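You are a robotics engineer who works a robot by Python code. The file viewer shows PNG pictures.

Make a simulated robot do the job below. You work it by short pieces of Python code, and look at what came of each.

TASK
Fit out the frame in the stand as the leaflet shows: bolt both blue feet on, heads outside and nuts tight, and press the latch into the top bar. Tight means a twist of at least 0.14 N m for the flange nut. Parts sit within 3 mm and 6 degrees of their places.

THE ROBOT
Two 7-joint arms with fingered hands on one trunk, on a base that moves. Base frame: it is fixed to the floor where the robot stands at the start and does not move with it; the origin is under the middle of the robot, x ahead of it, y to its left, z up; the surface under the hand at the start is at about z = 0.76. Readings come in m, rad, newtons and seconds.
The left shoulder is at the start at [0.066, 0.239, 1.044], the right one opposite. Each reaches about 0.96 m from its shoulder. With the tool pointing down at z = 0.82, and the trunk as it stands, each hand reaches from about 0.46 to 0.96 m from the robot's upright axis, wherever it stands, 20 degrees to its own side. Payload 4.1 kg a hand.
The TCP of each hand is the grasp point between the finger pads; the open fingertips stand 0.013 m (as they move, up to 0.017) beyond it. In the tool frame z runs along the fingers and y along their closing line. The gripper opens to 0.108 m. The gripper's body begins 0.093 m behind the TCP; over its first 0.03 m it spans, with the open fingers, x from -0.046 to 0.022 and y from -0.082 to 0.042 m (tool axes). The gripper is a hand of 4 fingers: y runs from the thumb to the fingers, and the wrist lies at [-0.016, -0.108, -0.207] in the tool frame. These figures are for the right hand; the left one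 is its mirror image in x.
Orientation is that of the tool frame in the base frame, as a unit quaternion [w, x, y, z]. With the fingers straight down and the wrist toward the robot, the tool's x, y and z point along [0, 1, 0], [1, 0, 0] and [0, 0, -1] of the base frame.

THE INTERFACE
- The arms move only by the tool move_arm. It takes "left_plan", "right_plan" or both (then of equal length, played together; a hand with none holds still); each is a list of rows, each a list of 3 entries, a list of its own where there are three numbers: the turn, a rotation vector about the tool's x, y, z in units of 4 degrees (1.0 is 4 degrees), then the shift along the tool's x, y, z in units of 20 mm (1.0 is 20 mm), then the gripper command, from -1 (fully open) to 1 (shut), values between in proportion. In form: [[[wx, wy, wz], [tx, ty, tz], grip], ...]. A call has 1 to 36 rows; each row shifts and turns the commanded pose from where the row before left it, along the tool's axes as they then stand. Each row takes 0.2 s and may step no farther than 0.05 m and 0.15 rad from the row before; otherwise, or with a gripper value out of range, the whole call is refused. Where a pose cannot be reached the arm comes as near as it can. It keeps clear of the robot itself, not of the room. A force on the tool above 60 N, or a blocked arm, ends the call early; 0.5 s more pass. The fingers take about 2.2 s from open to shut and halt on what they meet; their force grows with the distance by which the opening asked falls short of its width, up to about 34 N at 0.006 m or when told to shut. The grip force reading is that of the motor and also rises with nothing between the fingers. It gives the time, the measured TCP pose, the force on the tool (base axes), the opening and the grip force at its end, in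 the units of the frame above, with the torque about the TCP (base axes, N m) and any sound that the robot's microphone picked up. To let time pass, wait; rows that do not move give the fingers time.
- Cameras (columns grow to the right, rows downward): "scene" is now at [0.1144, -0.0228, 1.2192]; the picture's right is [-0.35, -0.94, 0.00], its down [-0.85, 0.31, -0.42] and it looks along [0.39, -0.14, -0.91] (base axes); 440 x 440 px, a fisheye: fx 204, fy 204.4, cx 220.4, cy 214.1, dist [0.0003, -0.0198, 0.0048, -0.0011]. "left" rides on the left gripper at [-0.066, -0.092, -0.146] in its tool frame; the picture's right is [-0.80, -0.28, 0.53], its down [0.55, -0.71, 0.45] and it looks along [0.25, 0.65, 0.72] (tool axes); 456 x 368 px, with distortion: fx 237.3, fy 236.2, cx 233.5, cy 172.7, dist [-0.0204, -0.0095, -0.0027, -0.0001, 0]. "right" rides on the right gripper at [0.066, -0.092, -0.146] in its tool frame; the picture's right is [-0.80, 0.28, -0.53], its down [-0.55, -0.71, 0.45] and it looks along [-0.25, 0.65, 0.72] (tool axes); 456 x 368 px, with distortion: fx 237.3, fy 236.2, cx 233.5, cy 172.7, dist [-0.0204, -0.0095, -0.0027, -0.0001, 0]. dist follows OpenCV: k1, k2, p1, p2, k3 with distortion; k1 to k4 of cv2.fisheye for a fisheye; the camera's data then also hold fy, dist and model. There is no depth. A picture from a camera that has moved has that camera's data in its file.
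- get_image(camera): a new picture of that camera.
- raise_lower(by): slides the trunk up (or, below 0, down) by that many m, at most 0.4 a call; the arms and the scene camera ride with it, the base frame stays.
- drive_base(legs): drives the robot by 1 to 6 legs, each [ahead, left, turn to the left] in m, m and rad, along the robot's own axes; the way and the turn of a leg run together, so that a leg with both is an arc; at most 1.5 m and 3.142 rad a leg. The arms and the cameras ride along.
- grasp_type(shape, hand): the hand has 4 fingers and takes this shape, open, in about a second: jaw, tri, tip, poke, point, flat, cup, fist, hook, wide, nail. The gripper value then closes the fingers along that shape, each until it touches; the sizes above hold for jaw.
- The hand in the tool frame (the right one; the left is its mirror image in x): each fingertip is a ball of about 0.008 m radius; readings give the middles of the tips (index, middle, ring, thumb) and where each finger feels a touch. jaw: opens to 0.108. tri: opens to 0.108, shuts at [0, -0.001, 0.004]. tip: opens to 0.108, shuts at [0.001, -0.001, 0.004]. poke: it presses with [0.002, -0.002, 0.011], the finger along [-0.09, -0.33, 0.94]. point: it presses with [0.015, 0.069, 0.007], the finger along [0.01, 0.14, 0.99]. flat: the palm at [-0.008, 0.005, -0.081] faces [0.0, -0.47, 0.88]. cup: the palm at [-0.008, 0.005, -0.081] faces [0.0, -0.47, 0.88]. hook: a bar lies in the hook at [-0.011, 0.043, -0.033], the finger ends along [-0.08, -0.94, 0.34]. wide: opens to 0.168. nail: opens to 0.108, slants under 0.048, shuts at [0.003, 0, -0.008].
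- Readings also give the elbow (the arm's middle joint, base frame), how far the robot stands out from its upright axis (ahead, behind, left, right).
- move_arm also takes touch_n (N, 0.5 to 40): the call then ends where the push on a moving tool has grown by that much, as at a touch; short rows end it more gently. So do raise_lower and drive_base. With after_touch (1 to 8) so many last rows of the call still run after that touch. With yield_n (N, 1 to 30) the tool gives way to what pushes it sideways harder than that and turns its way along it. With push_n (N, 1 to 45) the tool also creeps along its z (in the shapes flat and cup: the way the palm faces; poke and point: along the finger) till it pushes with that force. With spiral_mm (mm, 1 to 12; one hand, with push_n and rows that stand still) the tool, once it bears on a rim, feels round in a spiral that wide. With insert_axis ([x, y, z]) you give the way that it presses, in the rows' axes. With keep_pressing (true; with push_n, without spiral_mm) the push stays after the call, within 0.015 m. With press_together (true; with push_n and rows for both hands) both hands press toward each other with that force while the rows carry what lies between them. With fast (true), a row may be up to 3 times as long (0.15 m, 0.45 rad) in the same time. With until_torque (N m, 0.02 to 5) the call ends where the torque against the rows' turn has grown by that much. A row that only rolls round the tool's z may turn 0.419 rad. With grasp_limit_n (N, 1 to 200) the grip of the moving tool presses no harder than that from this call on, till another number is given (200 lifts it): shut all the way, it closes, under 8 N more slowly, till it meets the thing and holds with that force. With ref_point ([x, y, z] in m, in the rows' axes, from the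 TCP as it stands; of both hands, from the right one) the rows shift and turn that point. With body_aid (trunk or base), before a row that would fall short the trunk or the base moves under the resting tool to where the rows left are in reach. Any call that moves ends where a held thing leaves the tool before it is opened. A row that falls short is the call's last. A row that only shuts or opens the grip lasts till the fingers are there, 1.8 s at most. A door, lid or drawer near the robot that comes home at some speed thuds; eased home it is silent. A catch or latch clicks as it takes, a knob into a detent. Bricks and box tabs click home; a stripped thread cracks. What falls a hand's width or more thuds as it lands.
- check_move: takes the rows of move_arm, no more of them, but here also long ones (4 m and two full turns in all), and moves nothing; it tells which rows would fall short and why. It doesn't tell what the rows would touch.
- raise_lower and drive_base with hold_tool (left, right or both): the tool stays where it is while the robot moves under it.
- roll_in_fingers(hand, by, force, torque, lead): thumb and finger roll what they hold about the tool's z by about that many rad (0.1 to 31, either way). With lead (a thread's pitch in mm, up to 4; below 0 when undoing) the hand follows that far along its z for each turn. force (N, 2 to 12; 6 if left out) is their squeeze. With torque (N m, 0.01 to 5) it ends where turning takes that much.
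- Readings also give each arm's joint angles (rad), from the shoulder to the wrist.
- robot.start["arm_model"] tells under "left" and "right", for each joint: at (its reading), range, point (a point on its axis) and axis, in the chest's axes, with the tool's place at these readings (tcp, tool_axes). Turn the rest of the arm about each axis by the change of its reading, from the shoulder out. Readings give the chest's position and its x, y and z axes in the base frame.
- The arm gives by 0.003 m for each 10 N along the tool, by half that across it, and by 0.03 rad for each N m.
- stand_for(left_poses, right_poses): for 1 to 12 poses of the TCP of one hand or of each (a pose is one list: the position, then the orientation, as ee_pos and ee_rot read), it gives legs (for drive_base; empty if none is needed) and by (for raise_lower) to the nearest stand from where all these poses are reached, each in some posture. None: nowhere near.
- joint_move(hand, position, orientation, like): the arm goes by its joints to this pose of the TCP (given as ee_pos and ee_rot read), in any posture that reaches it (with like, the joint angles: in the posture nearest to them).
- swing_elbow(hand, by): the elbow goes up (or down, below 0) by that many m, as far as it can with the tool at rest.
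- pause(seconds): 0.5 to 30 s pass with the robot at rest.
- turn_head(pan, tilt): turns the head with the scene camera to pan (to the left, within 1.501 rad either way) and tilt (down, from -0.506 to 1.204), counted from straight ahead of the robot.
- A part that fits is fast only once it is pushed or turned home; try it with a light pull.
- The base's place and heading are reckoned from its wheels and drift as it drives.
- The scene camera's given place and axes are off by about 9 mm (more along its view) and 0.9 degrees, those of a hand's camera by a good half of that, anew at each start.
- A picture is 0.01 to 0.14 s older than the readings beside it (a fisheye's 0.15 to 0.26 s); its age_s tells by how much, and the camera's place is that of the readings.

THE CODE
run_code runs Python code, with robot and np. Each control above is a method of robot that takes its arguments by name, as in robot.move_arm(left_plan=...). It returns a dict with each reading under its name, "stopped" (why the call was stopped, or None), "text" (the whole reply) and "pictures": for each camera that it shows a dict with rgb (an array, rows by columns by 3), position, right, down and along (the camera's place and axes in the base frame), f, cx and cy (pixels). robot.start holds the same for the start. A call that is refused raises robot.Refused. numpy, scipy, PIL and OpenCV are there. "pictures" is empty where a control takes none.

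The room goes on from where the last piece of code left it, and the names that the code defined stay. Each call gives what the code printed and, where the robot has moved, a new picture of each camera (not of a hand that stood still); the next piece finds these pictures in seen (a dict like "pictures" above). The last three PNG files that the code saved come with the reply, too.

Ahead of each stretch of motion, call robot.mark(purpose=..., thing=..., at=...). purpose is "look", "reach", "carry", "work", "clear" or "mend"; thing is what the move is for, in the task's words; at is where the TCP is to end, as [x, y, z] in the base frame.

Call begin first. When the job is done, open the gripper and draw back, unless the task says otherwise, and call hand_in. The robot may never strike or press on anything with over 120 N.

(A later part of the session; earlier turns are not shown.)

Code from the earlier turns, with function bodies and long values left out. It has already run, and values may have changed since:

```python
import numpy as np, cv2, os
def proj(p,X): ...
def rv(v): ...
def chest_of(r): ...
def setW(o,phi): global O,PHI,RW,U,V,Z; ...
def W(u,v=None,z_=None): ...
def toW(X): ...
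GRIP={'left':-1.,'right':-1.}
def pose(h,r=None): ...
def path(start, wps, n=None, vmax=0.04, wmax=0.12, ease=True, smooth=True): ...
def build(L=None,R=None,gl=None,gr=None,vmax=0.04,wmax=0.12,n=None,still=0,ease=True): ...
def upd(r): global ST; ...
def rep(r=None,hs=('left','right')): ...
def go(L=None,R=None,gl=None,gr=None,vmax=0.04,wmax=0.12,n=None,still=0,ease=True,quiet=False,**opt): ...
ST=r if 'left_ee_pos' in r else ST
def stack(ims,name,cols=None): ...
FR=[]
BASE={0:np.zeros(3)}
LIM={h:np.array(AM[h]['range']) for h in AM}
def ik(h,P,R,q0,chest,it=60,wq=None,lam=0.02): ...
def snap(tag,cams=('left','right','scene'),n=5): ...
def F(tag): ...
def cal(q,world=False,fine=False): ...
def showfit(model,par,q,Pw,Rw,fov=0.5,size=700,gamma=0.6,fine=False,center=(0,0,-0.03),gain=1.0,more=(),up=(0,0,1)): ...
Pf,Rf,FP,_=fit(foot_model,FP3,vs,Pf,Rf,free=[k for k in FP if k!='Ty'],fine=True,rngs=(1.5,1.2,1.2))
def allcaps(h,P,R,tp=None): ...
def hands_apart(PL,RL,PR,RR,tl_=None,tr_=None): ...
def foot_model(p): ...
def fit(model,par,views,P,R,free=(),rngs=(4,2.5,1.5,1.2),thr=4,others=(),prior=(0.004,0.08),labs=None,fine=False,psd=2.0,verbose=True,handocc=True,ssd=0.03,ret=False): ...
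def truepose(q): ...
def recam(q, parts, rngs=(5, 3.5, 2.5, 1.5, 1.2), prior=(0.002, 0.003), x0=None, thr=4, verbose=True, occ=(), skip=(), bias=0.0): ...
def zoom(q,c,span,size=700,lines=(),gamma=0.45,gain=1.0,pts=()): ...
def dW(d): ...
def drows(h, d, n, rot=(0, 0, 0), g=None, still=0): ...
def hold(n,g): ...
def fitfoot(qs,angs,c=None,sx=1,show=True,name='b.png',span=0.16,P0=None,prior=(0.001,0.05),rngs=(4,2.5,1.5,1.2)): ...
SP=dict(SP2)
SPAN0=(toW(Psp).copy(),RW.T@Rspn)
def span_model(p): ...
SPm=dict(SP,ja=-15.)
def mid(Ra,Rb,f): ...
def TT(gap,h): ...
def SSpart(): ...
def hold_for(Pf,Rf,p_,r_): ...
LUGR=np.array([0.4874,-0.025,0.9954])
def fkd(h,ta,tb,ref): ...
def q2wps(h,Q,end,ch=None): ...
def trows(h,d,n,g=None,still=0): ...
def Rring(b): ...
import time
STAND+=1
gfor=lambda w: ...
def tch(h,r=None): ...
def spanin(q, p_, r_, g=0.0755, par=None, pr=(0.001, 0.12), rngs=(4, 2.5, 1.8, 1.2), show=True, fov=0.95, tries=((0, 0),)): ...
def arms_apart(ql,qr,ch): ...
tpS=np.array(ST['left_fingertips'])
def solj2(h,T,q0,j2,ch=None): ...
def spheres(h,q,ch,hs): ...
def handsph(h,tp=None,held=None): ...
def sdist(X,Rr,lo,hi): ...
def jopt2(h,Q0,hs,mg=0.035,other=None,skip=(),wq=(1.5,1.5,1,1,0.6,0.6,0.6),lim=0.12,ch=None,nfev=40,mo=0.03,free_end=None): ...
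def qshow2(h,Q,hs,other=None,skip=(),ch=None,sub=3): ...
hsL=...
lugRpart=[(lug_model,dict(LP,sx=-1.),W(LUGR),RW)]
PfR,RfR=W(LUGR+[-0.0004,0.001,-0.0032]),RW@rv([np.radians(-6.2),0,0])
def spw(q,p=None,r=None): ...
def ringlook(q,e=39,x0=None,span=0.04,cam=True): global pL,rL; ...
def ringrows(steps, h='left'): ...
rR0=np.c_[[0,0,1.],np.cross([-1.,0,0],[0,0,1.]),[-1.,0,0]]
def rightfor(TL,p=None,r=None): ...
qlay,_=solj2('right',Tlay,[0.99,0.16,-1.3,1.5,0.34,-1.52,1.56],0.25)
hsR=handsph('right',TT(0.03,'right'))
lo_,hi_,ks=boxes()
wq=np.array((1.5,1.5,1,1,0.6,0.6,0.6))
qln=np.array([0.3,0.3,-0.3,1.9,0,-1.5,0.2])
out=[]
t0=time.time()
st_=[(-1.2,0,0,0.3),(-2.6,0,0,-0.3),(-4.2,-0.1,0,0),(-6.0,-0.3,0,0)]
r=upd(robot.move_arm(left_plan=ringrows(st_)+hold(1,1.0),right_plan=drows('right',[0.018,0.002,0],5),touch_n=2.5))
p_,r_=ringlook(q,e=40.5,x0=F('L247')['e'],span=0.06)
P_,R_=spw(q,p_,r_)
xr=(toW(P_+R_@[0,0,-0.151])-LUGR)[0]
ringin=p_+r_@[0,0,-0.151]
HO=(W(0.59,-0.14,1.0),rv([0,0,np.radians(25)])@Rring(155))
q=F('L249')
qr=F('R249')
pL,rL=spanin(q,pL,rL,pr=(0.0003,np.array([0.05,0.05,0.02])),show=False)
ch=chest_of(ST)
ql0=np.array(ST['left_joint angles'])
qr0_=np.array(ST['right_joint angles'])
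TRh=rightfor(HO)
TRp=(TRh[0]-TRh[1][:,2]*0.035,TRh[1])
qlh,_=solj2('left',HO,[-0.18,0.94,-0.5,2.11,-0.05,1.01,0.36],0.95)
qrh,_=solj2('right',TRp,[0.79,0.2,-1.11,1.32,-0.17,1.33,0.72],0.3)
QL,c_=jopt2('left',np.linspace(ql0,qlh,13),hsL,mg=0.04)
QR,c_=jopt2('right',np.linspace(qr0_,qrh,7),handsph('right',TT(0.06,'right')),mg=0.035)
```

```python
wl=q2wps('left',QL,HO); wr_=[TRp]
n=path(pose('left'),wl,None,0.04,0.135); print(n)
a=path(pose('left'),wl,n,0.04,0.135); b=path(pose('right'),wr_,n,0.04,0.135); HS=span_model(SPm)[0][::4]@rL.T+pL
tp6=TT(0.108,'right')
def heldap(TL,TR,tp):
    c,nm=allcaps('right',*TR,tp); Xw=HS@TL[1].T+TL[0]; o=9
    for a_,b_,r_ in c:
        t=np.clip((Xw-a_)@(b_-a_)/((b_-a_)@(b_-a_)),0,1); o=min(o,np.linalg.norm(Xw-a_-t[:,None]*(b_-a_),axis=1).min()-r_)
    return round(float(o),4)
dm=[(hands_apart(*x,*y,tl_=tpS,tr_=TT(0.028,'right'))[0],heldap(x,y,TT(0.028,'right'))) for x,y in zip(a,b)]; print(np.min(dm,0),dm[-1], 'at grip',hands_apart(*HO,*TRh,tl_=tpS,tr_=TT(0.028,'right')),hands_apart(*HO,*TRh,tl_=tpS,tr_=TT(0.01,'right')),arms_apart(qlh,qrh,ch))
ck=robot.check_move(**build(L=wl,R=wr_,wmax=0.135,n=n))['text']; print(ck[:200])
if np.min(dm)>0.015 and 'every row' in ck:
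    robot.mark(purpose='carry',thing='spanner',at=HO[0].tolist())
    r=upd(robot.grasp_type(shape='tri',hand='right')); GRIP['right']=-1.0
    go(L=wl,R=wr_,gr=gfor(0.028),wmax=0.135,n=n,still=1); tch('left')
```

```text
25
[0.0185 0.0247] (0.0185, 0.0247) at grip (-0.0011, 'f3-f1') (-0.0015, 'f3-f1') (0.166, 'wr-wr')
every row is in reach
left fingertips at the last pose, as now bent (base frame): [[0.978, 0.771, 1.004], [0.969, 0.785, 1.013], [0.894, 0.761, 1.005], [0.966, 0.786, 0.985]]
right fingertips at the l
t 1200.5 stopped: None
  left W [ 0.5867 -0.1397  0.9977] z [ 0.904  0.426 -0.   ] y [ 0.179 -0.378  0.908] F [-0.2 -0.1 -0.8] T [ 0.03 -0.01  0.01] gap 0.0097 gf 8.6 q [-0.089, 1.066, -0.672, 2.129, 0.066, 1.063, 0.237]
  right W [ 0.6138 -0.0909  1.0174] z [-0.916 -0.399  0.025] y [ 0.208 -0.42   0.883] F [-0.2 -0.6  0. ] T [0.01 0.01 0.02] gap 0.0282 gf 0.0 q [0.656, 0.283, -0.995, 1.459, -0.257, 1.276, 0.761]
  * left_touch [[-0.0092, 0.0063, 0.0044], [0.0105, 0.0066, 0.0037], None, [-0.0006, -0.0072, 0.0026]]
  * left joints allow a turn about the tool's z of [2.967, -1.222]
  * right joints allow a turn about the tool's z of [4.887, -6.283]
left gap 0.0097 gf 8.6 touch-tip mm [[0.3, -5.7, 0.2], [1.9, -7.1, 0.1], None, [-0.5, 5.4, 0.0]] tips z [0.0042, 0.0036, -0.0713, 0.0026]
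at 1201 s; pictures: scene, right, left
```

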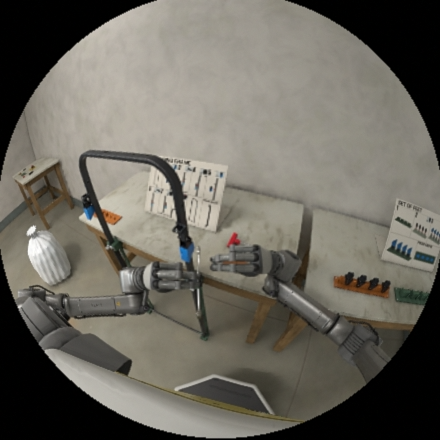

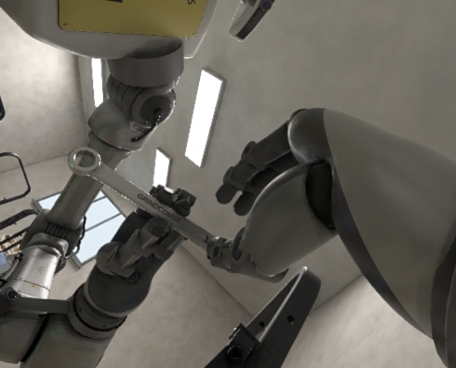

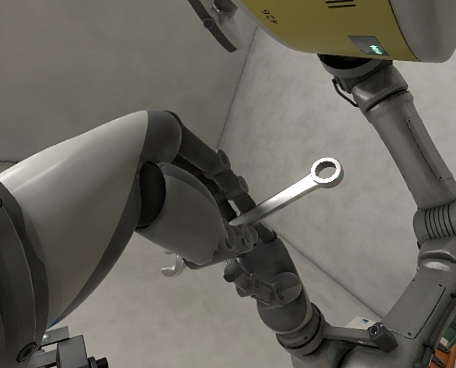

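```python
DG=0.040; pR0=np.array([0.0755+DG-0.151,-0.0005,0.0038])
snap('250',cams=('left','right'),n=8); q=F('L250'); qr=F('R250')
pL,rL=spanin(q,pL,rL,pr=(0.0003,np.array([0.05,0.05,0.02])),show=False)
def seenbyright(q,qr,d0=np.zeros(3),pr=(0.004,0.012),fov=1.0):
    P0_,R0_=spw(q); g=0.1
    def mod(pp):
        X,T,lab,sol=span_model(pp); return X+[0,0,g],T,lab,[([(a,b+g*1000) for a,b in s[0]],)+tuple(s[1:]) for s in sol]
    P_,R_,_,ob=fit(mod,SPm,[(qr,None)],P0_+R0_@[0,0,-g]+d0,R0_,fine=True,prior=pr,ssd=0.001,rngs=(6,4,2.5,1.8,1.2),thr=3); P_=P_+R_@[0,0,g]
    Pt,Rt=truepose(qr); p_,r_=Rt.T@(P_-Pt),Rt.T@R_; gp=p_+r_@[0,0,pR0[0]]
    print('grip point in right hand mm',(gp*1000).round(1),'by readings',(Rt.T@(P0_+R0_@[0,0,pR0[0]]-Pt)*1000).round(1),'axis',r_[:,2].round(3),'normal',r_[:,0].round(3))
    stack([showfit(span_model,SPm,qr,P_,R_,fov=fov,size=1000,fine=True,center=(0,0,-0.075),gain=1.3,up=-Rt[:,2])],'a.png'); return P_,R_,p_,r_,P_+R_@[0,0,-g]-(P0_+R0_@[0,0,-g])
P_,R_,pR,rR,dS=seenbyright(q,qr)
```

```text
L250 score 107 grip [-0.1 -0.8  4.3] ring [-75.6  -3.2   3.6] axis [0.999 0.032 0.008] normal [ 0.008  0.021 -1.   ]
n [106] rms px 0.28 moved mm [0.9 3.7 0. ] deg [ 0.4 -0.2  0.9] sd [0.56 0.88 0.34] [0.24 0.47 0.5 ] scale [0.] {}
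grip point in right hand mm [-2.  -7.6 37.9] by readings [ 0.7 -5.8 40.4] axis [-0.999 -0.031  0.029] normal [0.028 0.028 0.999]
at 1201 s; pictures: a.png
```

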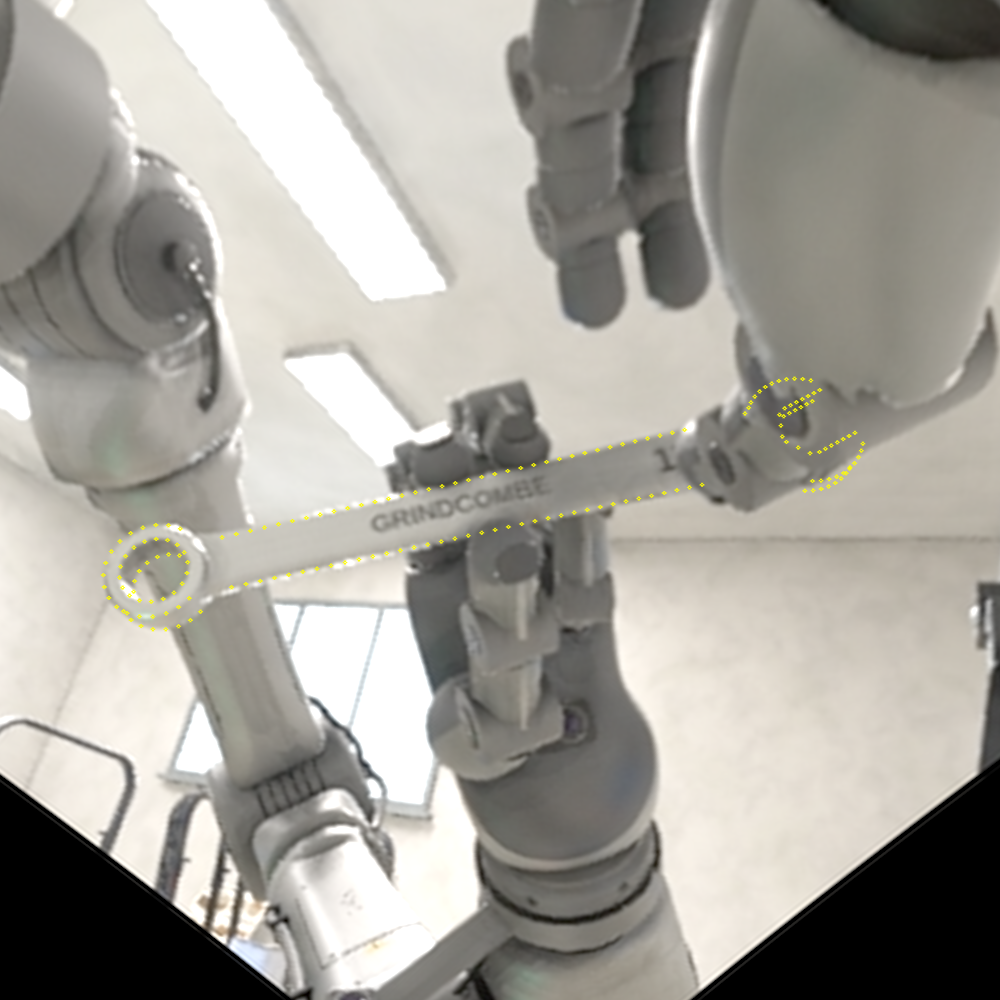

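```python
P0_,R0_=spw(q); Rm=mid(R0_,R_,0.5); Gm=P_+R_@[0,0,pR0[0]]; Pm=Gm-Rm@[0,0,pR0[0]]
TRg=hold_for(Pm,Rm,pR0,rR0); zz=TRg[1][:,2]
robot.mark(purpose='reach',thing='spanner',at=TRg[0].tolist())
go(R=[(TRg[0]-zz*0.02,TRg[1]),(TRg[0]-zz*0.003,TRg[1])],n=6,still=1,touch_n=2.5)
snap('251',cams=('left','right'),n=8); q=F('L251'); qr=F('R251'); tch('left'); print(ST.get('right_touch'),ST['right_fingertips'])
pL,rL=spanin(q,pL,rL,pr=(0.0003,np.array([0.05,0.05,0.02])),show=False)
P_,R_,pR,rR,dS=seenbyright(q,qr,dS)
```

```text
t 1202.6 stopped: None
  right W [ 0.5845 -0.0984  1.0142] z [-0.904 -0.426  0.032] y [ 0.217 -0.393  0.894] F [0.3 1.1 0.4] T [-0.02 -0.03  0.01] gap 0.0282 gf 0.0 q [0.684, 0.213, -1.028, 1.391, -0.246, 1.281, 0.761]
  * left_touch [[-0.0093, 0.0052, 0.0041], [0.0103, 0.0065, 0.0044], None, [-0.0009, -0.0067, 0.0038]]
  * right joints allow a turn about the tool's z of [4.887, -6.283]
left gap 0.0087 gf 8.9 touch-tip mm [[0.2, -6.8, -0.1], [1.7, -7.2, 0.8], None, [-0.8, 5.9, 1.2]] tips z [0.0042, 0.0036, -0.0713, 0.0026]
None [[0.0087, 0.0217, 0.004], [-0.009, 0.0207, 0.0038], [-0.0272, -0.0074, -0.0601], [-0.0011, -0.0219, 0.0031]]
L251 score 108 grip [ 0.  -0.9  4.5] ring [-75.4  -3.5   3.4] axis [0.999 0.034 0.015] normal [ 0.014  0.029 -0.999]
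n [107] rms px 0.28 moved mm [-1.7 -1.3  0.4] deg [0.3 0.5 0.2] sd [0.42 0.82 0.38] [0.28 0.44 0.46] scale [-0.] {}
grip point in right hand mm [ 0.7 -0.2  8.7] by readings [3.2 0.9 8.5] axis [-1.    -0.002  0.007] normal [0.007 0.003 1.   ]
at 1203 s; pictures: scene, right, a.png
```

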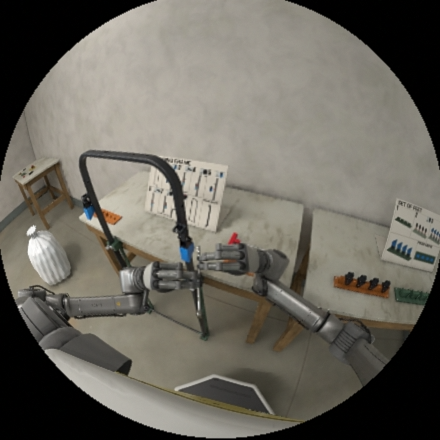

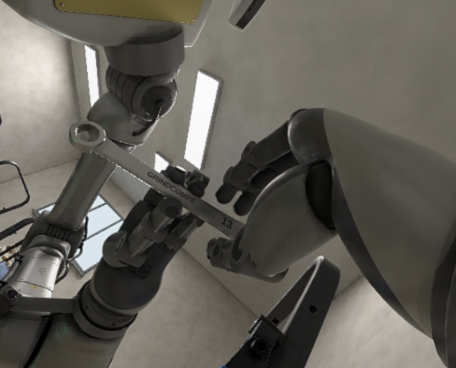

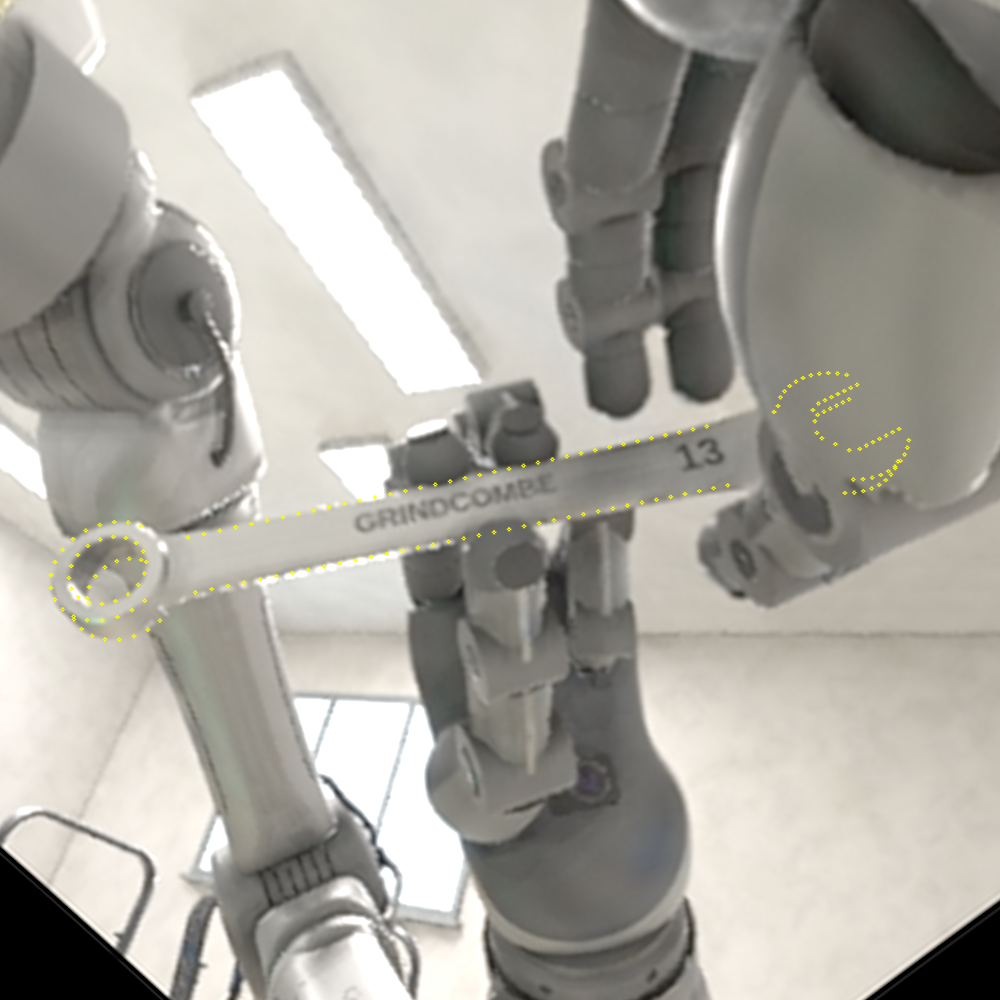

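```python
print(fkd('right','R250','R251',np.zeros(3)), (RW.T@pose('right')[1]).round(3))
def worldpt(Xw,stand):
    # a point of the present base frame in the base frame of an earlier stand
    b=BASE[STAND]; Xg=rv([0,0,b[2]])@Xw+[b[0],b[1],0]; b=BASE[stand]; return rv([0,0,-b[2]])@(Xg-[b[0],b[1],0])
cand=[]
for f_ in FR:
    if f_['cam']=='scene' or f_['st']['t']>480: continue
    c=cal(f_,fine=True); X=np.array([worldpt(W(x),f_['stand']) for x in((0.5385,0.1143,0.7785),(0.6885,0.1127,0.7785))]); d=X-c['position']
    if np.linalg.norm(d,axis=1).max()>0.42 or (d@c['along']).min()<0.05: continue
    uv=proj(c,X)
    if uv.min()>5 and uv[:,0].max()<450 and uv[:,1].max()<362: cand.append((f_['tag'],f_['st']['t'],round(float(np.linalg.norm(d.mean(0))),2)))
print(cand)
ims=[]
for t,_,_ in cand[:6]:
    f_=F(t); ims.append(zoom(f_,worldpt(W(0.613,0.113,0.778),f_['stand']),0.2,size=490,gamma=0.8))
stack(ims,'a.png',3)
```

```text
(array([-30.81,  -6.74,  -3.51]), array([-29.36,  -7.5 ,  -3.2 ])) [[ 0.369  0.217 -0.904]
 [-0.815 -0.393 -0.426]
 [-0.447  0.894  0.032]]
[('R66', 330.2, 0.3), ('R67', 333.1, 0.22), ('R68', 334.6, 0.2), ('R69', 336.8, 0.2), ('R70', 338.5, 0.2), ('R71', 340.3, 0.2), ('R72', 342.5, 0.2), ('R73', 344.2, 0.22)]
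at 1203 s; pictures: a.png
```

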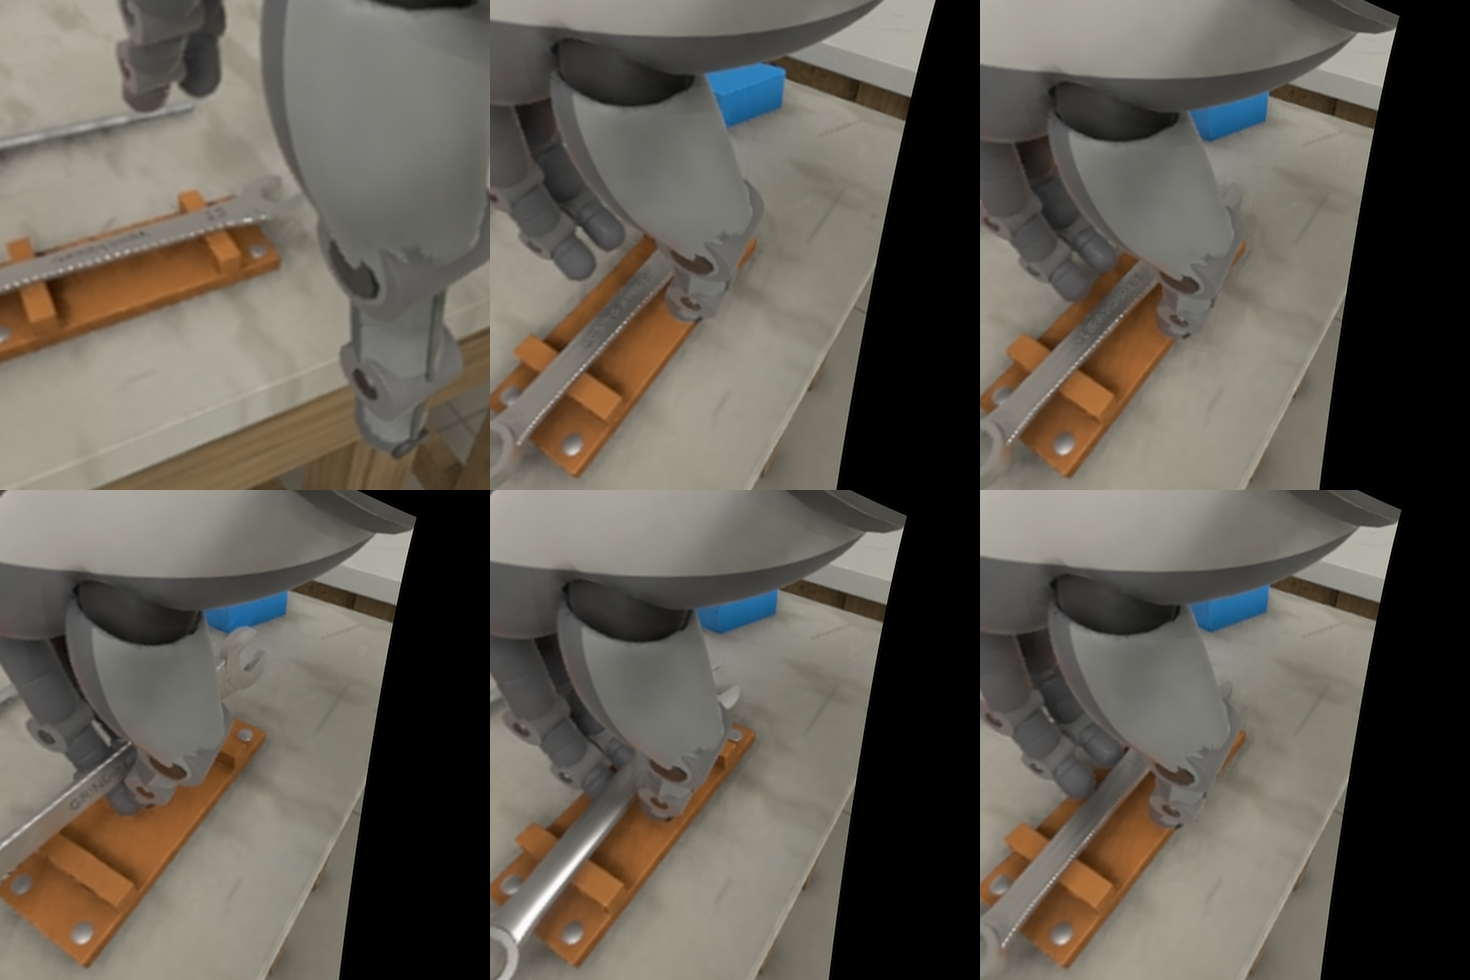

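```python
def rect(q,P_,R_,x=0.0022,zs=np.arange(-0.17,0.02,0.0002),ys=np.arange(-0.015,0.015,0.0002)):
    Zg,Yg=np.meshgrid(zs,ys); X=np.c_[np.full(Zg.size,-x),Yg.ravel(),Zg.ravel()]@R_.T+P_; uv=proj(cal(q,fine=True),X).astype(np.float32)
    return cv2.remap(q['rgb'].astype(np.float32),uv[:,0].reshape(Zg.shape),uv[:,1].reshape(Zg.shape),cv2.INTER_CUBIC)
refs=[]
for t in('249','247'):
    ql_=F('L'+t); qr_=F('R'+t) if t=='249' else None
    if qr_ is None: continue
    P0_,R0_=spw(ql_); Pa,Ra,_,_=fit(span_model,SPm,[(qr_,None)],P0_,R0_,fine=True,prior=(0.006,0.01),ssd=0.001,rngs=(5,3,2,1.5,1.2),thr=2.5); refs.append(rect(qr_,Pa,Ra))
q66=F('R66'); b=BASE[q66['stand']]; Rst=rv([0,0,BASE[STAND][2]-b[2]])
Pa,Ra,_,_=fit(span_model,SP,[(q66,None)],worldpt(W(SPAN0[0]),q66['stand']),Rst@RW@SPAN0[1],fine=True,prior=(0.004,0.008),ssd=0.001,rngs=(5,3,2,1.5,1.2),thr=2.5)
Ra2=Ra@rv([0,0,np.pi]) if Ra[2,0]>0 else Ra; refs.append(rect(q66,Pa,Ra2))
cur=rect(qr,P_,R_)
stack([np.clip((x-60)*1.8,0,255) for x in refs+[cur]],'a.png',1)
zs=np.arange(-0.17,0.02,0.0002)
def prof(im):
    g=im[55:95].mean(2); g=g-cv2.GaussianBlur(g,(0,0),12); return cv2.GaussianBlur(np.minimum(g,3).mean(0)[None],(0,0),3)[0]
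for rf in refs:
    for nm,(a,b) in dict(G=(-0.112,-0.085),BE=(-0.075,-0.052),n13=(-0.044,-0.022)).items():
        m=(zs>a)&(zs<b); i=np.where(m)[0]; pa,pb_=prof(rf),prof(cur); cc=[np.corrcoef(pa[i],pb_[i+s])[0,1] for s in range(-15,16)]; print(nm,(np.argmax(cc)-15)*0.2,round(max(cc),2),end=' | ')
    print()
```

```text
n [124] rms px 0.28 moved mm [-3.4 -1.   1.1] deg [-0.3  0.4 -0.1] sd [0.62 0.3  0.3 ] [0.22 0.45 0.51] scale [-0.] {}
n [84] rms px 0.31 moved mm [2.  2.6 3.5] deg [ 0.8  0.8 -0.1] sd [0.3  2.05 2.11] [0.33 0.32 0.44] scale [-0.] {}
G -0.4 0.87 | BE -0.6000000000000001 0.91 | n13 -1.2000000000000002 0.98 | 
G -3.0 0.1 | BE 0.4 0.4 | n13 -3.0 -0.14 |
at 1203 s; pictures: a.png
```

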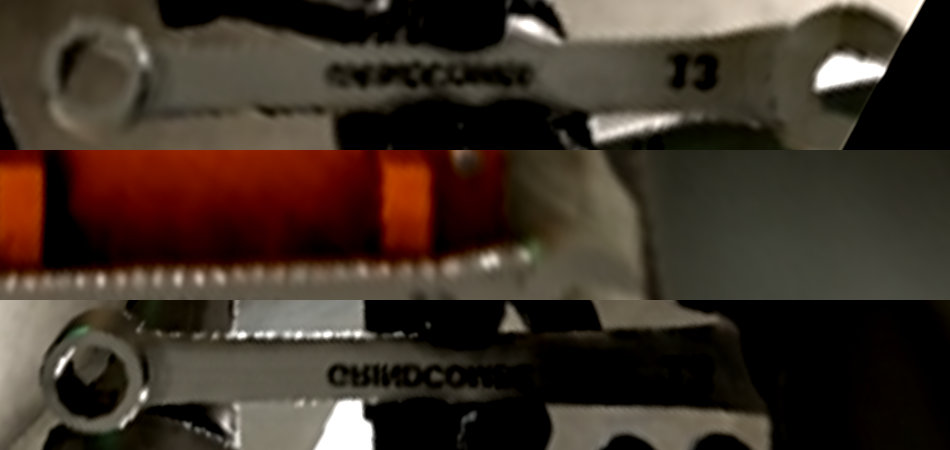

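```python
ref13=prof(refs[0])
def letterdepth(qr,P_,R_):
    pb_=prof(rect(qr,P_,R_)); o=[]
    for a,b in((-0.112,-0.085),(-0.09,-0.06),(-0.044,-0.022)):
        i=np.where((zs>a)&(zs<b))[0]; cc=np.array([np.corrcoef(ref13[i],pb_[i+s])[0,1] for s in range(-15,16)]); k=int(np.clip(cc.argmax(),1,29)); s=k-15+0.5*(cc[k-1]-cc[k+1])/(cc[k-1]-2*cc[k]+cc[k+1]); o.append(((a+b)/2+0.151,s*0.0002,cc[k]))
    o=np.array(o); w=(o[:,2]>0.75)*1.; sc=-(w*o[:,0]*o[:,1]).sum()/(w*o[:,0]**2).sum(); c=cal(qr,fine=True)['position']; Pt,Rt=truepose(qr)
    Pr=P_+R_@[0,0,-0.151]; P2=P_+(Pr-c)*sc; print('shifts',(o[:,1]*1000).round(2),o[:,2].round(2),'scale',round(sc,4),'grip point',(Rt.T@(P2+R_@[0,0,pR0[0]]-Pt)*1000).round(1)); return P2
letterdepth(qr,P_,R_)
r=upd(robot.move_arm(right_plan=trows('right',[0,0.0007,0.0055],3,still=1),touch_n=2.5)); print(r['stopped'],r.get('right_touch'))
snap('252',cams=('left','right'),n=8); q=F('L252'); qr=F('R252'); d_=fkd('right','R251','R252',np.zeros(3)); print('moved in tool',(pose('right')[1].T@RW@d_[0]).round(2))
P_,R_,pR,rR,dS=seenbyright(q,qr,dS); letterdepth(qr,P_,R_);
```

```text
shifts [-0.31 -0.48 -1.1 ] [0.87 0.84 0.98] scale 0.0081 grip point [ 1.1  0.5 10. ]
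None None
moved in tool [ 0.08 -0.07  5.12]
n [104] rms px 0.28 moved mm [ 2.1  1.7 -2.6] deg [-0.2  0.2  0.6] sd [0.4  0.81 0.37] [0.28 0.44 0.48] scale [0.] {}
grip point in right hand mm [ 0.8 -1.5  1.9] by readings [2.7 1.5 4.6] axis [-1.     0.009  0.001] normal [0.001 0.011 1.   ]
shifts [-0.25 -0.79 -2.22] [0.88 0.76 0.98] scale 0.0149 grip point [ 1.6 -0.2  4.1]
at 1204 s; pictures: scene, right, a.png
```

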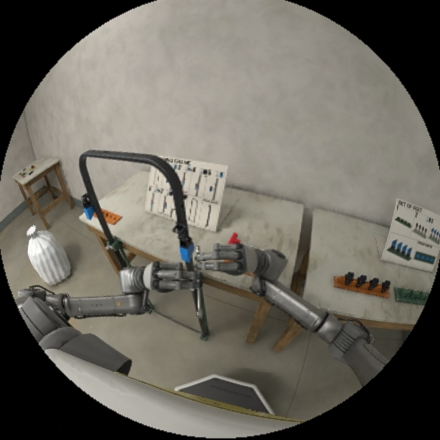

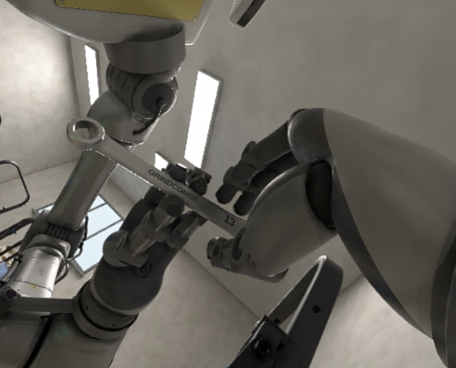

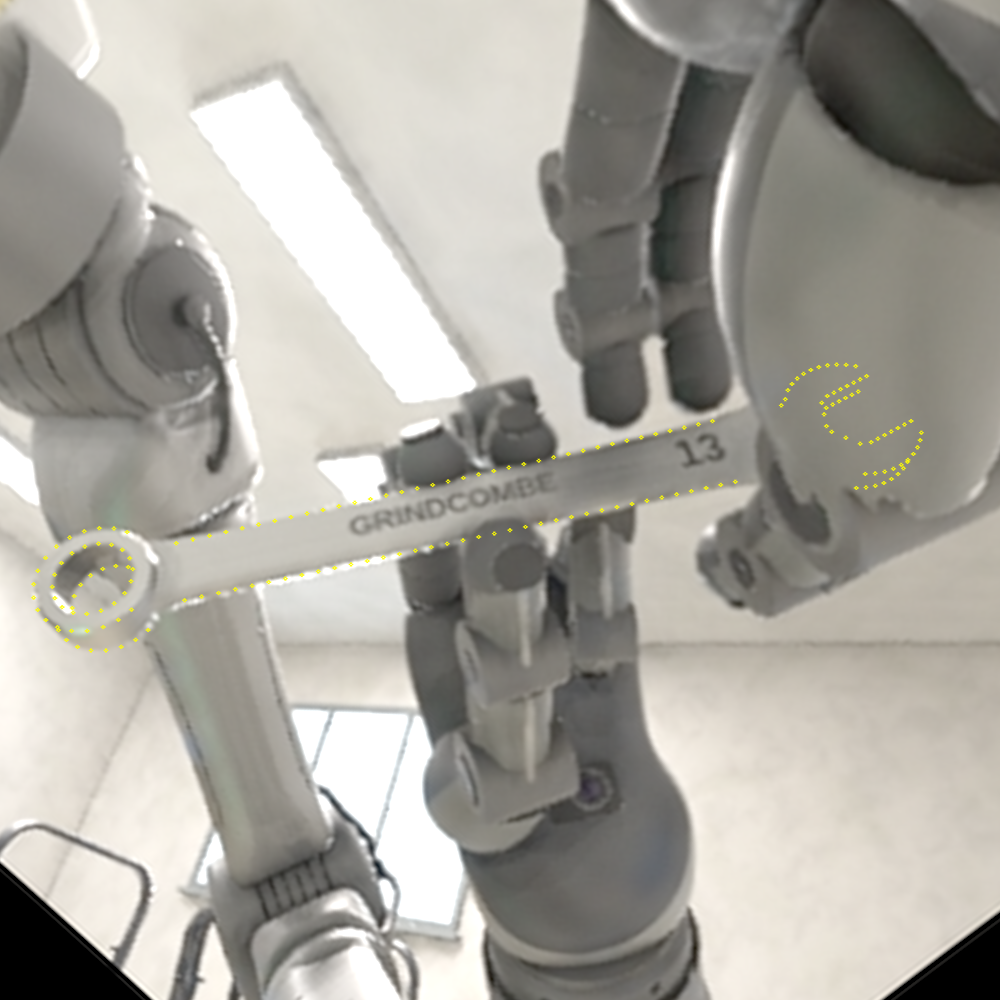

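```python
r=upd(robot.move_arm(right_plan=hold(1,gfor(0.019))+hold(4,1.0),grasp_limit_n=6)); GRIP['right']=1.0; rep(r); tch('right'); tch('left'); print(r['right_fingertips'])
snap('253',cams=('left','right'),n=8); q=F('L253'); qr=F('R253')
p_,r_=spanin(q,pL,rL,pr=(0.0003,np.array([0.05,0.05,0.02])),show=False)
P_,R_,pR,rR,dS=seenbyright(q,qr,dS); letterdepth(qr,P_,R_);
```

```text
t 1206.8 stopped: None
  left W [ 0.5868 -0.1393  0.9974] z [0.903 0.43  0.001] y [ 0.18  -0.38   0.907] F [ 0.1  0.5 -1.1] T [-0.05 -0.01  0.01] gap 0.0098 gf 8.4 q [-0.089, 1.066, -0.672, 2.129, 0.065, 1.061, 0.237]
  right W [ 0.5804 -0.1009  1.0142] z [-0.902 -0.429  0.032] y [ 0.218 -0.391  0.894] F [0.4 0.5 0.8] T [-0.02 -0.02  0.01] gap 0.0108 gf 5.6 q [0.684, 0.204, -1.03, 1.389, -0.248, 1.274, 0.759]
  * left_mean force [-0.21, -0.04, -1.2]
  * left_touch [[-0.0087, 0.0055, 0.0039], [0.0089, 0.0059, 0.0037], None, [0.0, -0.0082, 0.0032]]
  * right_mean force [0.21, -0.17, 0.63]
  * right_touch [[0.0096, 0.0072, 0.0044], [-0.0087, 0.0068, 0.0038], None, [-0.0001, -0.0078, 0.0025]]
  * right joints allow a turn about the tool's z of [4.887, -6.283]
right gap 0.0108 gf 5.6 touch-tip mm [[-0.1, -5.1, -0.4], [0.4, -6.4, -0.1], None, [-0.3, 7.6, -0.2]] tips z [0.0048, 0.0039, -0.0686, 0.0027]
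left gap 0.0098 gf 8.4 touch-tip mm [[0.1, -5.2, -0.6], [-0.4, -5.3, -0.5], None, [-0.6, 6.2, 0.1]] tips z [0.0045, 0.0042, -0.0713, 0.0031]
[[0.0097, 0.0123, 0.0048], [-0.0091, 0.0132, 0.0039], [-0.0274, -0.0057, -0.0686], [0.0002, -0.0154, 0.0027]]
L253 score 81 grip [-0.1 -1.   4.4] ring [-75.6  -0.9   3.8] axis [ 1.    -0.002  0.008] normal [ 0.008 -0.001 -1.   ]
n [90] rms px 0.29 moved mm [-3.6 -3.3  2.9] deg [ 1.5  0.1 -0.2] sd [0.43 0.84 0.39] [0.29 0.45 0.54] scale [-0.] {}
grip point in right hand mm [ 1.  -0.6  6.5] by readings [2.8 1.2 4.6] axis [-1.    -0.021 -0.002] normal [-0.002 -0.003  1.   ]
shifts [-0.24  0.16  0.41] [0.87 0.85 0.85] scale -0.0021 grip point [ 0.9 -0.8  6.1]
at 1207 s; pictures: scene, right, a.png
```

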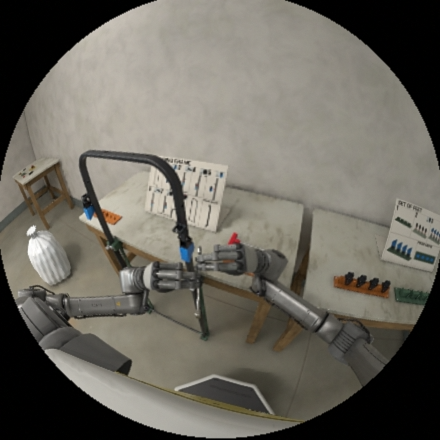

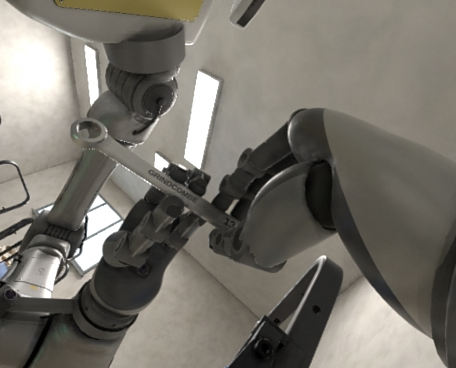

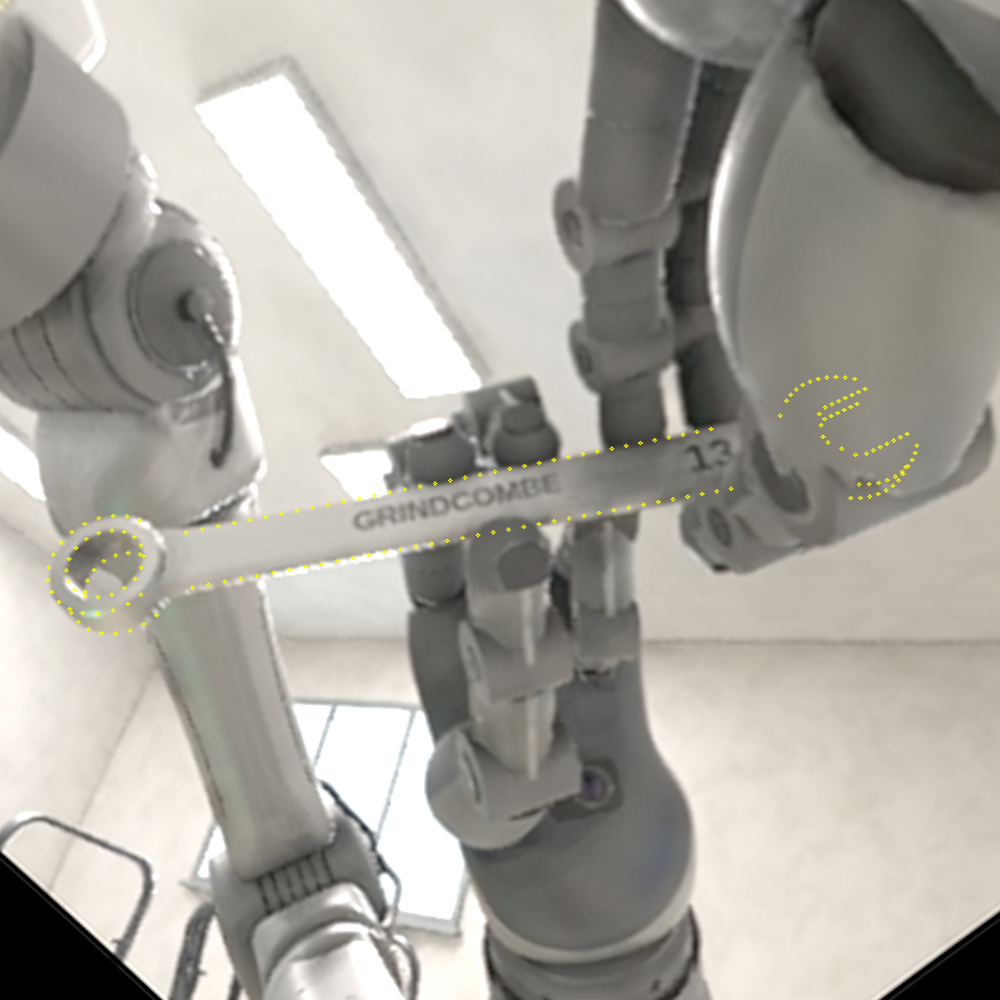

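```python
def gripdepth(q,p_,r_,par,g,y0=-0.0005):
    q=dict(q,e=np.zeros(6)); Pt,Rt=truepose(q)
    def mod(pp):
        X,T,lab,sol=span_model(pp); return X+[0,0,g],T,lab,[([(a,b+g*1000) for a,b in s[0]],)+tuple(s[1:]) for s in sol]
    P_,R_,_,ob=fit(mod,par,[(q,None)],Pt+Rt@(p_+r_@[0,0,-g]),Rt@r_,fine=True,verbose=False,prior=(0.002,0.05),rngs=(6,4,2.5,1.8,1.2),ssd=0.001,thr=3)
    c=Rt.T@(cal(q,fine=True)['position']-Pt); gp=Rt.T@(P_-Pt); g2=c+(gp-c)*(y0-c[1])/(gp-c)[1]; r2=Rt.T@R_
    return round(float(np.sum(ob[0][3]))),(gp*1000).round(1),(g2*1000).round(1),r2[:,2].round(3)
for f_ in FR:
    st=f_['st']
    if f_['cam']=='right' and 345<st['t']<520 and 0.008<st['right_finger_gap']<0.0125 and st['right_grip_force']>5 and st.get('right_shape')=='tri':
        r1=rv([np.pi,0,0])@rR0; o=[gripdepth(f_,np.array([0,-0.0005,0.0045])+rr@[0,0,0.073],rr,pp,0.073) for rr,pp in((r1,SPm),(rR0,SPm))]
        t=st.get('right_touch'); tp=st['right_fingertips']
        print(f_['tag'],st['t'],max(o,key=lambda x:x[0]),'tips y',round((tp[0][1]+tp[1][1])*250+tp[3][1]*500,1),'touch dz',[round((t[k][2]-tp[k][2])*1000,1) for k in(0,1,3) if t and t[k]])
print('now',gripdepth(qr,pR,rR,SPm,-pR0[0]))
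```

```text
R75 351.9 (109, array([ 1.4, -3.1,  3.4]), array([-0.4, -0.5,  7.9]), array([-1.   , -0.01 , -0.015])) tips y -1.8 touch dz [-1.0, 0.6, -0.2]
R76 353.7 (104, array([-1.8, -2.7,  3.7]), array([-3.4, -0.5,  7.5]), array([-1.   , -0.003,  0.004])) tips y -1.8 touch dz [-0.4, 0.9, -0.3]
R77 355.0 (120, array([ 1.5, -2.9,  4.1]), array([-0.1, -0.5,  8.2]), array([-1.   , -0.014, -0.017])) tips y -1.8 touch dz [-0.2, 0.4, -0.3]
R78 356.6 (107, array([-1.4, -3.9,  1.8]), array([-3.9, -0.5,  7.7]), array([-1.   ,  0.006,  0.008])) tips y -1.9 touch dz [0.0, 0.8, 0.5]
R78b 356.6 (106, array([-1.4, -3.9,  1.9]), array([-3.9, -0.5,  7.7]), array([-1.   ,  0.005,  0.007])) tips y -1.9 touch dz [0.0, 0.8, 0.5]
R79 357.9 (111, array([-0.5, -2.7,  4.8]), array([-2. , -0.5,  8.5]), array([-0.999, -0.013, -0.038])) tips y -1.9 touch dz [0.3, 0.2, -1.0]
R80 359.6 (99, array([-1.1, -3.2,  2.7]), array([-3. , -0.5,  7.2]), array([-0.999,  0.011,  0.041])) tips y -1.9 touch dz [-0.1, 0.1, -0.1]
R80b 362.1 (101, array([-1. , -3.8,  1.8]), array([-3.4, -0.5,  7.4]), array([-0.999,  0.007,  0.037])) tips y -1.9 touch dz [0.0, -0.2, -0.5]
R81 363.8 (98, array([-1.5, -2.6,  3.8]), array([-3. , -0.5,  7.4]), array([-1.   ,  0.013,  0.024])) tips y -1.9 touch dz [-0.1, 0.2, -0.3]
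R82 365.6 (103, array([-0.6, -1.9,  4.9]), array([-1.6, -0.5,  7.3]), array([-0.999, -0.02 , -0.027])) tips y -1.9 touch dz [-0.3, -0.3, 0.5]
R83 368.3 (93, array([-0.3, -4.9, -0.1]), array([-3.5, -0.5,  7.3]), array([-0.999,  0.029,  0.035])) tips y -1.9 touch dz [1.1, 0.0, -0.8]
R84 370.9 (122, array([ 1.7, -3.9,  2.9]), array([-0.7, -0.5,  8.7]), array([-1.   ,  0.004, -0.018])) tips y -1.8 touch dz [-0.1, 0.3, -0.8]
R85 372.6 (113, array([-0.6, -2.8,  6.8]), array([-2.3, -0.5, 10.8]), array([-1.   , -0.013, -0.004])) tips y -1.8 touch dz [-0.3, -0.2, -0.7]
R86 376.1 (110, array([-0.1, -2.9,  6.4]), array([-1.8, -0.5, 10.6]), array([-1.   , -0.01 ,  0.001])) tips y -1.6 touch dz [-0.8, 0.4, -0.2]
R87 378.0 (109, array([-0.6, -2.7,  7. ]), array([-2.1, -0.5, 10.9]), array([-1.   , -0.02 , -0.016])) tips y -1.6 touch dz [-0.5, 0.1, 0.0]
R88 380.3 (110, array([-0.1, -2.9,  6.6]), array([-1.8, -0.5, 10.8]), array([-1.   ,  0.014, -0.014])) tips y -1.6 touch dz [-0.3, 0.5, 0.2]
R89 383.8 (95, array([ 1.7, -0.4,  9.7]), array([ 1.8, -0.5,  9.5]), array([-0.996, -0.021, -0.088])) tips y -1.6 touch dz [-0.1, 1.0, 0.3]
R90 389.6 (108, array([-0.1, -3.6,  5.5]), array([-2.3, -0.5, 10.8]), array([-1.   ,  0.024,  0.006])) tips y -1.6 touch dz [-0.4, 0.6, -1.0]
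R91 394.6 (112, array([-0.2, -3.1,  6. ]), array([-2. , -0.5, 10.6]), array([-1.   ,  0.021,  0.023])) tips y -1.6 touch dz [-0.1, 0.8, -1.0]
R92 400.9 (99, array([ 0.3, -1.2,  9.2]), array([-0.2, -0.5, 10.4]), array([-0.998,  0.008, -0.061])) tips y -1.9 touch dz [0.1, 1.3, 0.4]
R93 405.1 (68, array([ 1.3, -1.1,  6.4]), array([ 0.9, -0.5,  7.4]), array([-0.999,  0.016, -0.033])) tips y -1.6 touch dz [-0.5, 0.8, -0.5]
R94 408.0 (114, array([ 0.1, -3.2,  5.7]), array([-1.8, -0.5, 10.4]), array([-1.   , -0.02 , -0.017])) tips y -1.5 touch dz [0.1, 0.1, 0.0]
R95 413.9 (119, array([ 2.2, -4.2,  2. ]), array([-0.4, -0.5,  8.3]), array([-0.999, -0.037, -0.035])) tips y -1.8 touch dz [-0.2, -0.7, 0.3]
R96 415.8 (120, array([ 2.1, -3.9,  2.5]), array([-0.2, -0.5,  8.2]), array([-0.999, -0.032, -0.023])) tips y -1.9 touch dz [-0.4, -0.3, 0.3]
R97 418.3 (119, array([ 1.7, -4.7,  0.6]), array([-1.2, -0.5,  7.7]), array([-0.999, -0.021,  0.037])) tips y -2.0 touch dz [0.2, 0.2, -0.5]
R98 422.6 (113, array([ 1.8, -3.6,  2.1]), array([-0.4, -0.5,  7.4]), array([-1.   , -0.012,  0.017])) tips y -1.9 touch dz [-0.5, 0.0, -0.2]
R101 432.6 (117, array([ 1.7, -4.2,  2.8]), array([-0.9, -0.5,  9.1]), array([-0.999, -0.03 , -0.026])) tips y -1.9 touch dz [0.1, 0.8, 0.1]
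R103 440.6 (120, array([ 1.6, -3.1,  3.1]), array([-0.2, -0.5,  7.5]), array([-1.   , -0.023, -0.013])) tips y -2.2 touch dz [-0.1, 0.6, -1.4]
R104 443.9 (111, array([ 1.9, -3.1,  2.2]), array([ 0.1, -0.5,  6.5]), array([-0.999, -0.035, -0.008])) tips y -2.3 touch dz [-0.5, 0.2, -0.9]
R105 447.9 (114, array([ 2.2, -3.9,  0.4]), array([-0.1, -0.5,  6.1]), array([-1.   , -0.019, -0.018])) tips y -2.0 touch dz [0.9, -1.1, -0.4]
R106 451.7 (114, array([ 2.1, -4.1, -0.8]), array([-0.4, -0.5,  5.2]), array([-1.   , -0.008,  0.001])) tips y -2.0 touch dz [0.2, -0.4, 0.0]
now (91, array([ 1.1, -1.3,  5.7]), array([ 0.6, -0.5,  6.9]), array([-1.   , -0.029, -0.011]))
at 1207 s; pictures: none, as the robot has not moved
```

```python
r=upd(robot.move_arm(right_plan=hold(2,1.0),grasp_limit_n=10)); tch('right')
if r['right_finger_gap']>0.009 and r['right_grip_force']>8:
    robot.mark(purpose='clear',thing='spanner',at=(pose('left')[0]-pose('left')[1][:,2]*0.05).tolist())
    r=upd(robot.move_arm(left_plan=hold(1,gfor(0.016))+hold(2,gfor(0.024)))); GRIP['left']=gfor(0.024); rep(r); tch('right')
    snap('254',cams=('right',),n=6); qr=F('R254'); print(gripdepth(qr,pR,rR,SPm,-pR0[0]))
```

```text
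right gap 0.0115 gf 10.1 touch-tip mm [[-0.1, -5.5, -0.3], [-0.6, -4.5, 0.7], None, [0.0, 5.9, -0.7]] tips z [0.0041, 0.0039, -0.0714, 0.0036]
t 1209.6 stopped: None
  left W [ 0.5868 -0.1394  0.9977] z [0.904 0.427 0.   ] y [ 0.179 -0.38   0.907] F [0.5 0.3 0.3] T [ 0.   -0.05 -0.01] gap 0.0227 gf 0.0 q [-0.089, 1.066, -0.672, 2.129, 0.065, 1.061, 0.237]
  right W [ 0.5804 -0.1009  1.0139] z [-0.903 -0.429  0.031] y [ 0.217 -0.393  0.894] F [0.2 0.4 0.7] T [0.   0.02 0.03] gap 0.0096 gf 9.8 q [0.686, 0.204, -1.031, 1.389, -0.25, 1.276, 0.757]
  * left_mean force [0.02, 0.05, -0.6]
  * right_mean force [0.04, 0.0, 0.21]
  * right_touch [[0.0096, 0.0061, 0.004], [-0.0101, 0.0071, 0.0036], None, [0.0002, -0.0081, 0.0027]]
  * left joints allow a turn about the tool's z of [2.967, -1.222]
right gap 0.0096 gf 9.8 touch-tip mm [[0.5, -6.8, -0.3], [-1.0, -6.1, -0.3], None, [0.0, 5.5, -0.9]] tips z [0.0043, 0.0039, -0.0714, 0.0036]
(96, array([ 1.3, -1.1,  5.9]), array([ 0.9, -0.5,  6.9]), array([-1.   ,  0.004, -0.015]))
at 1210 s; pictures: scene, left
```

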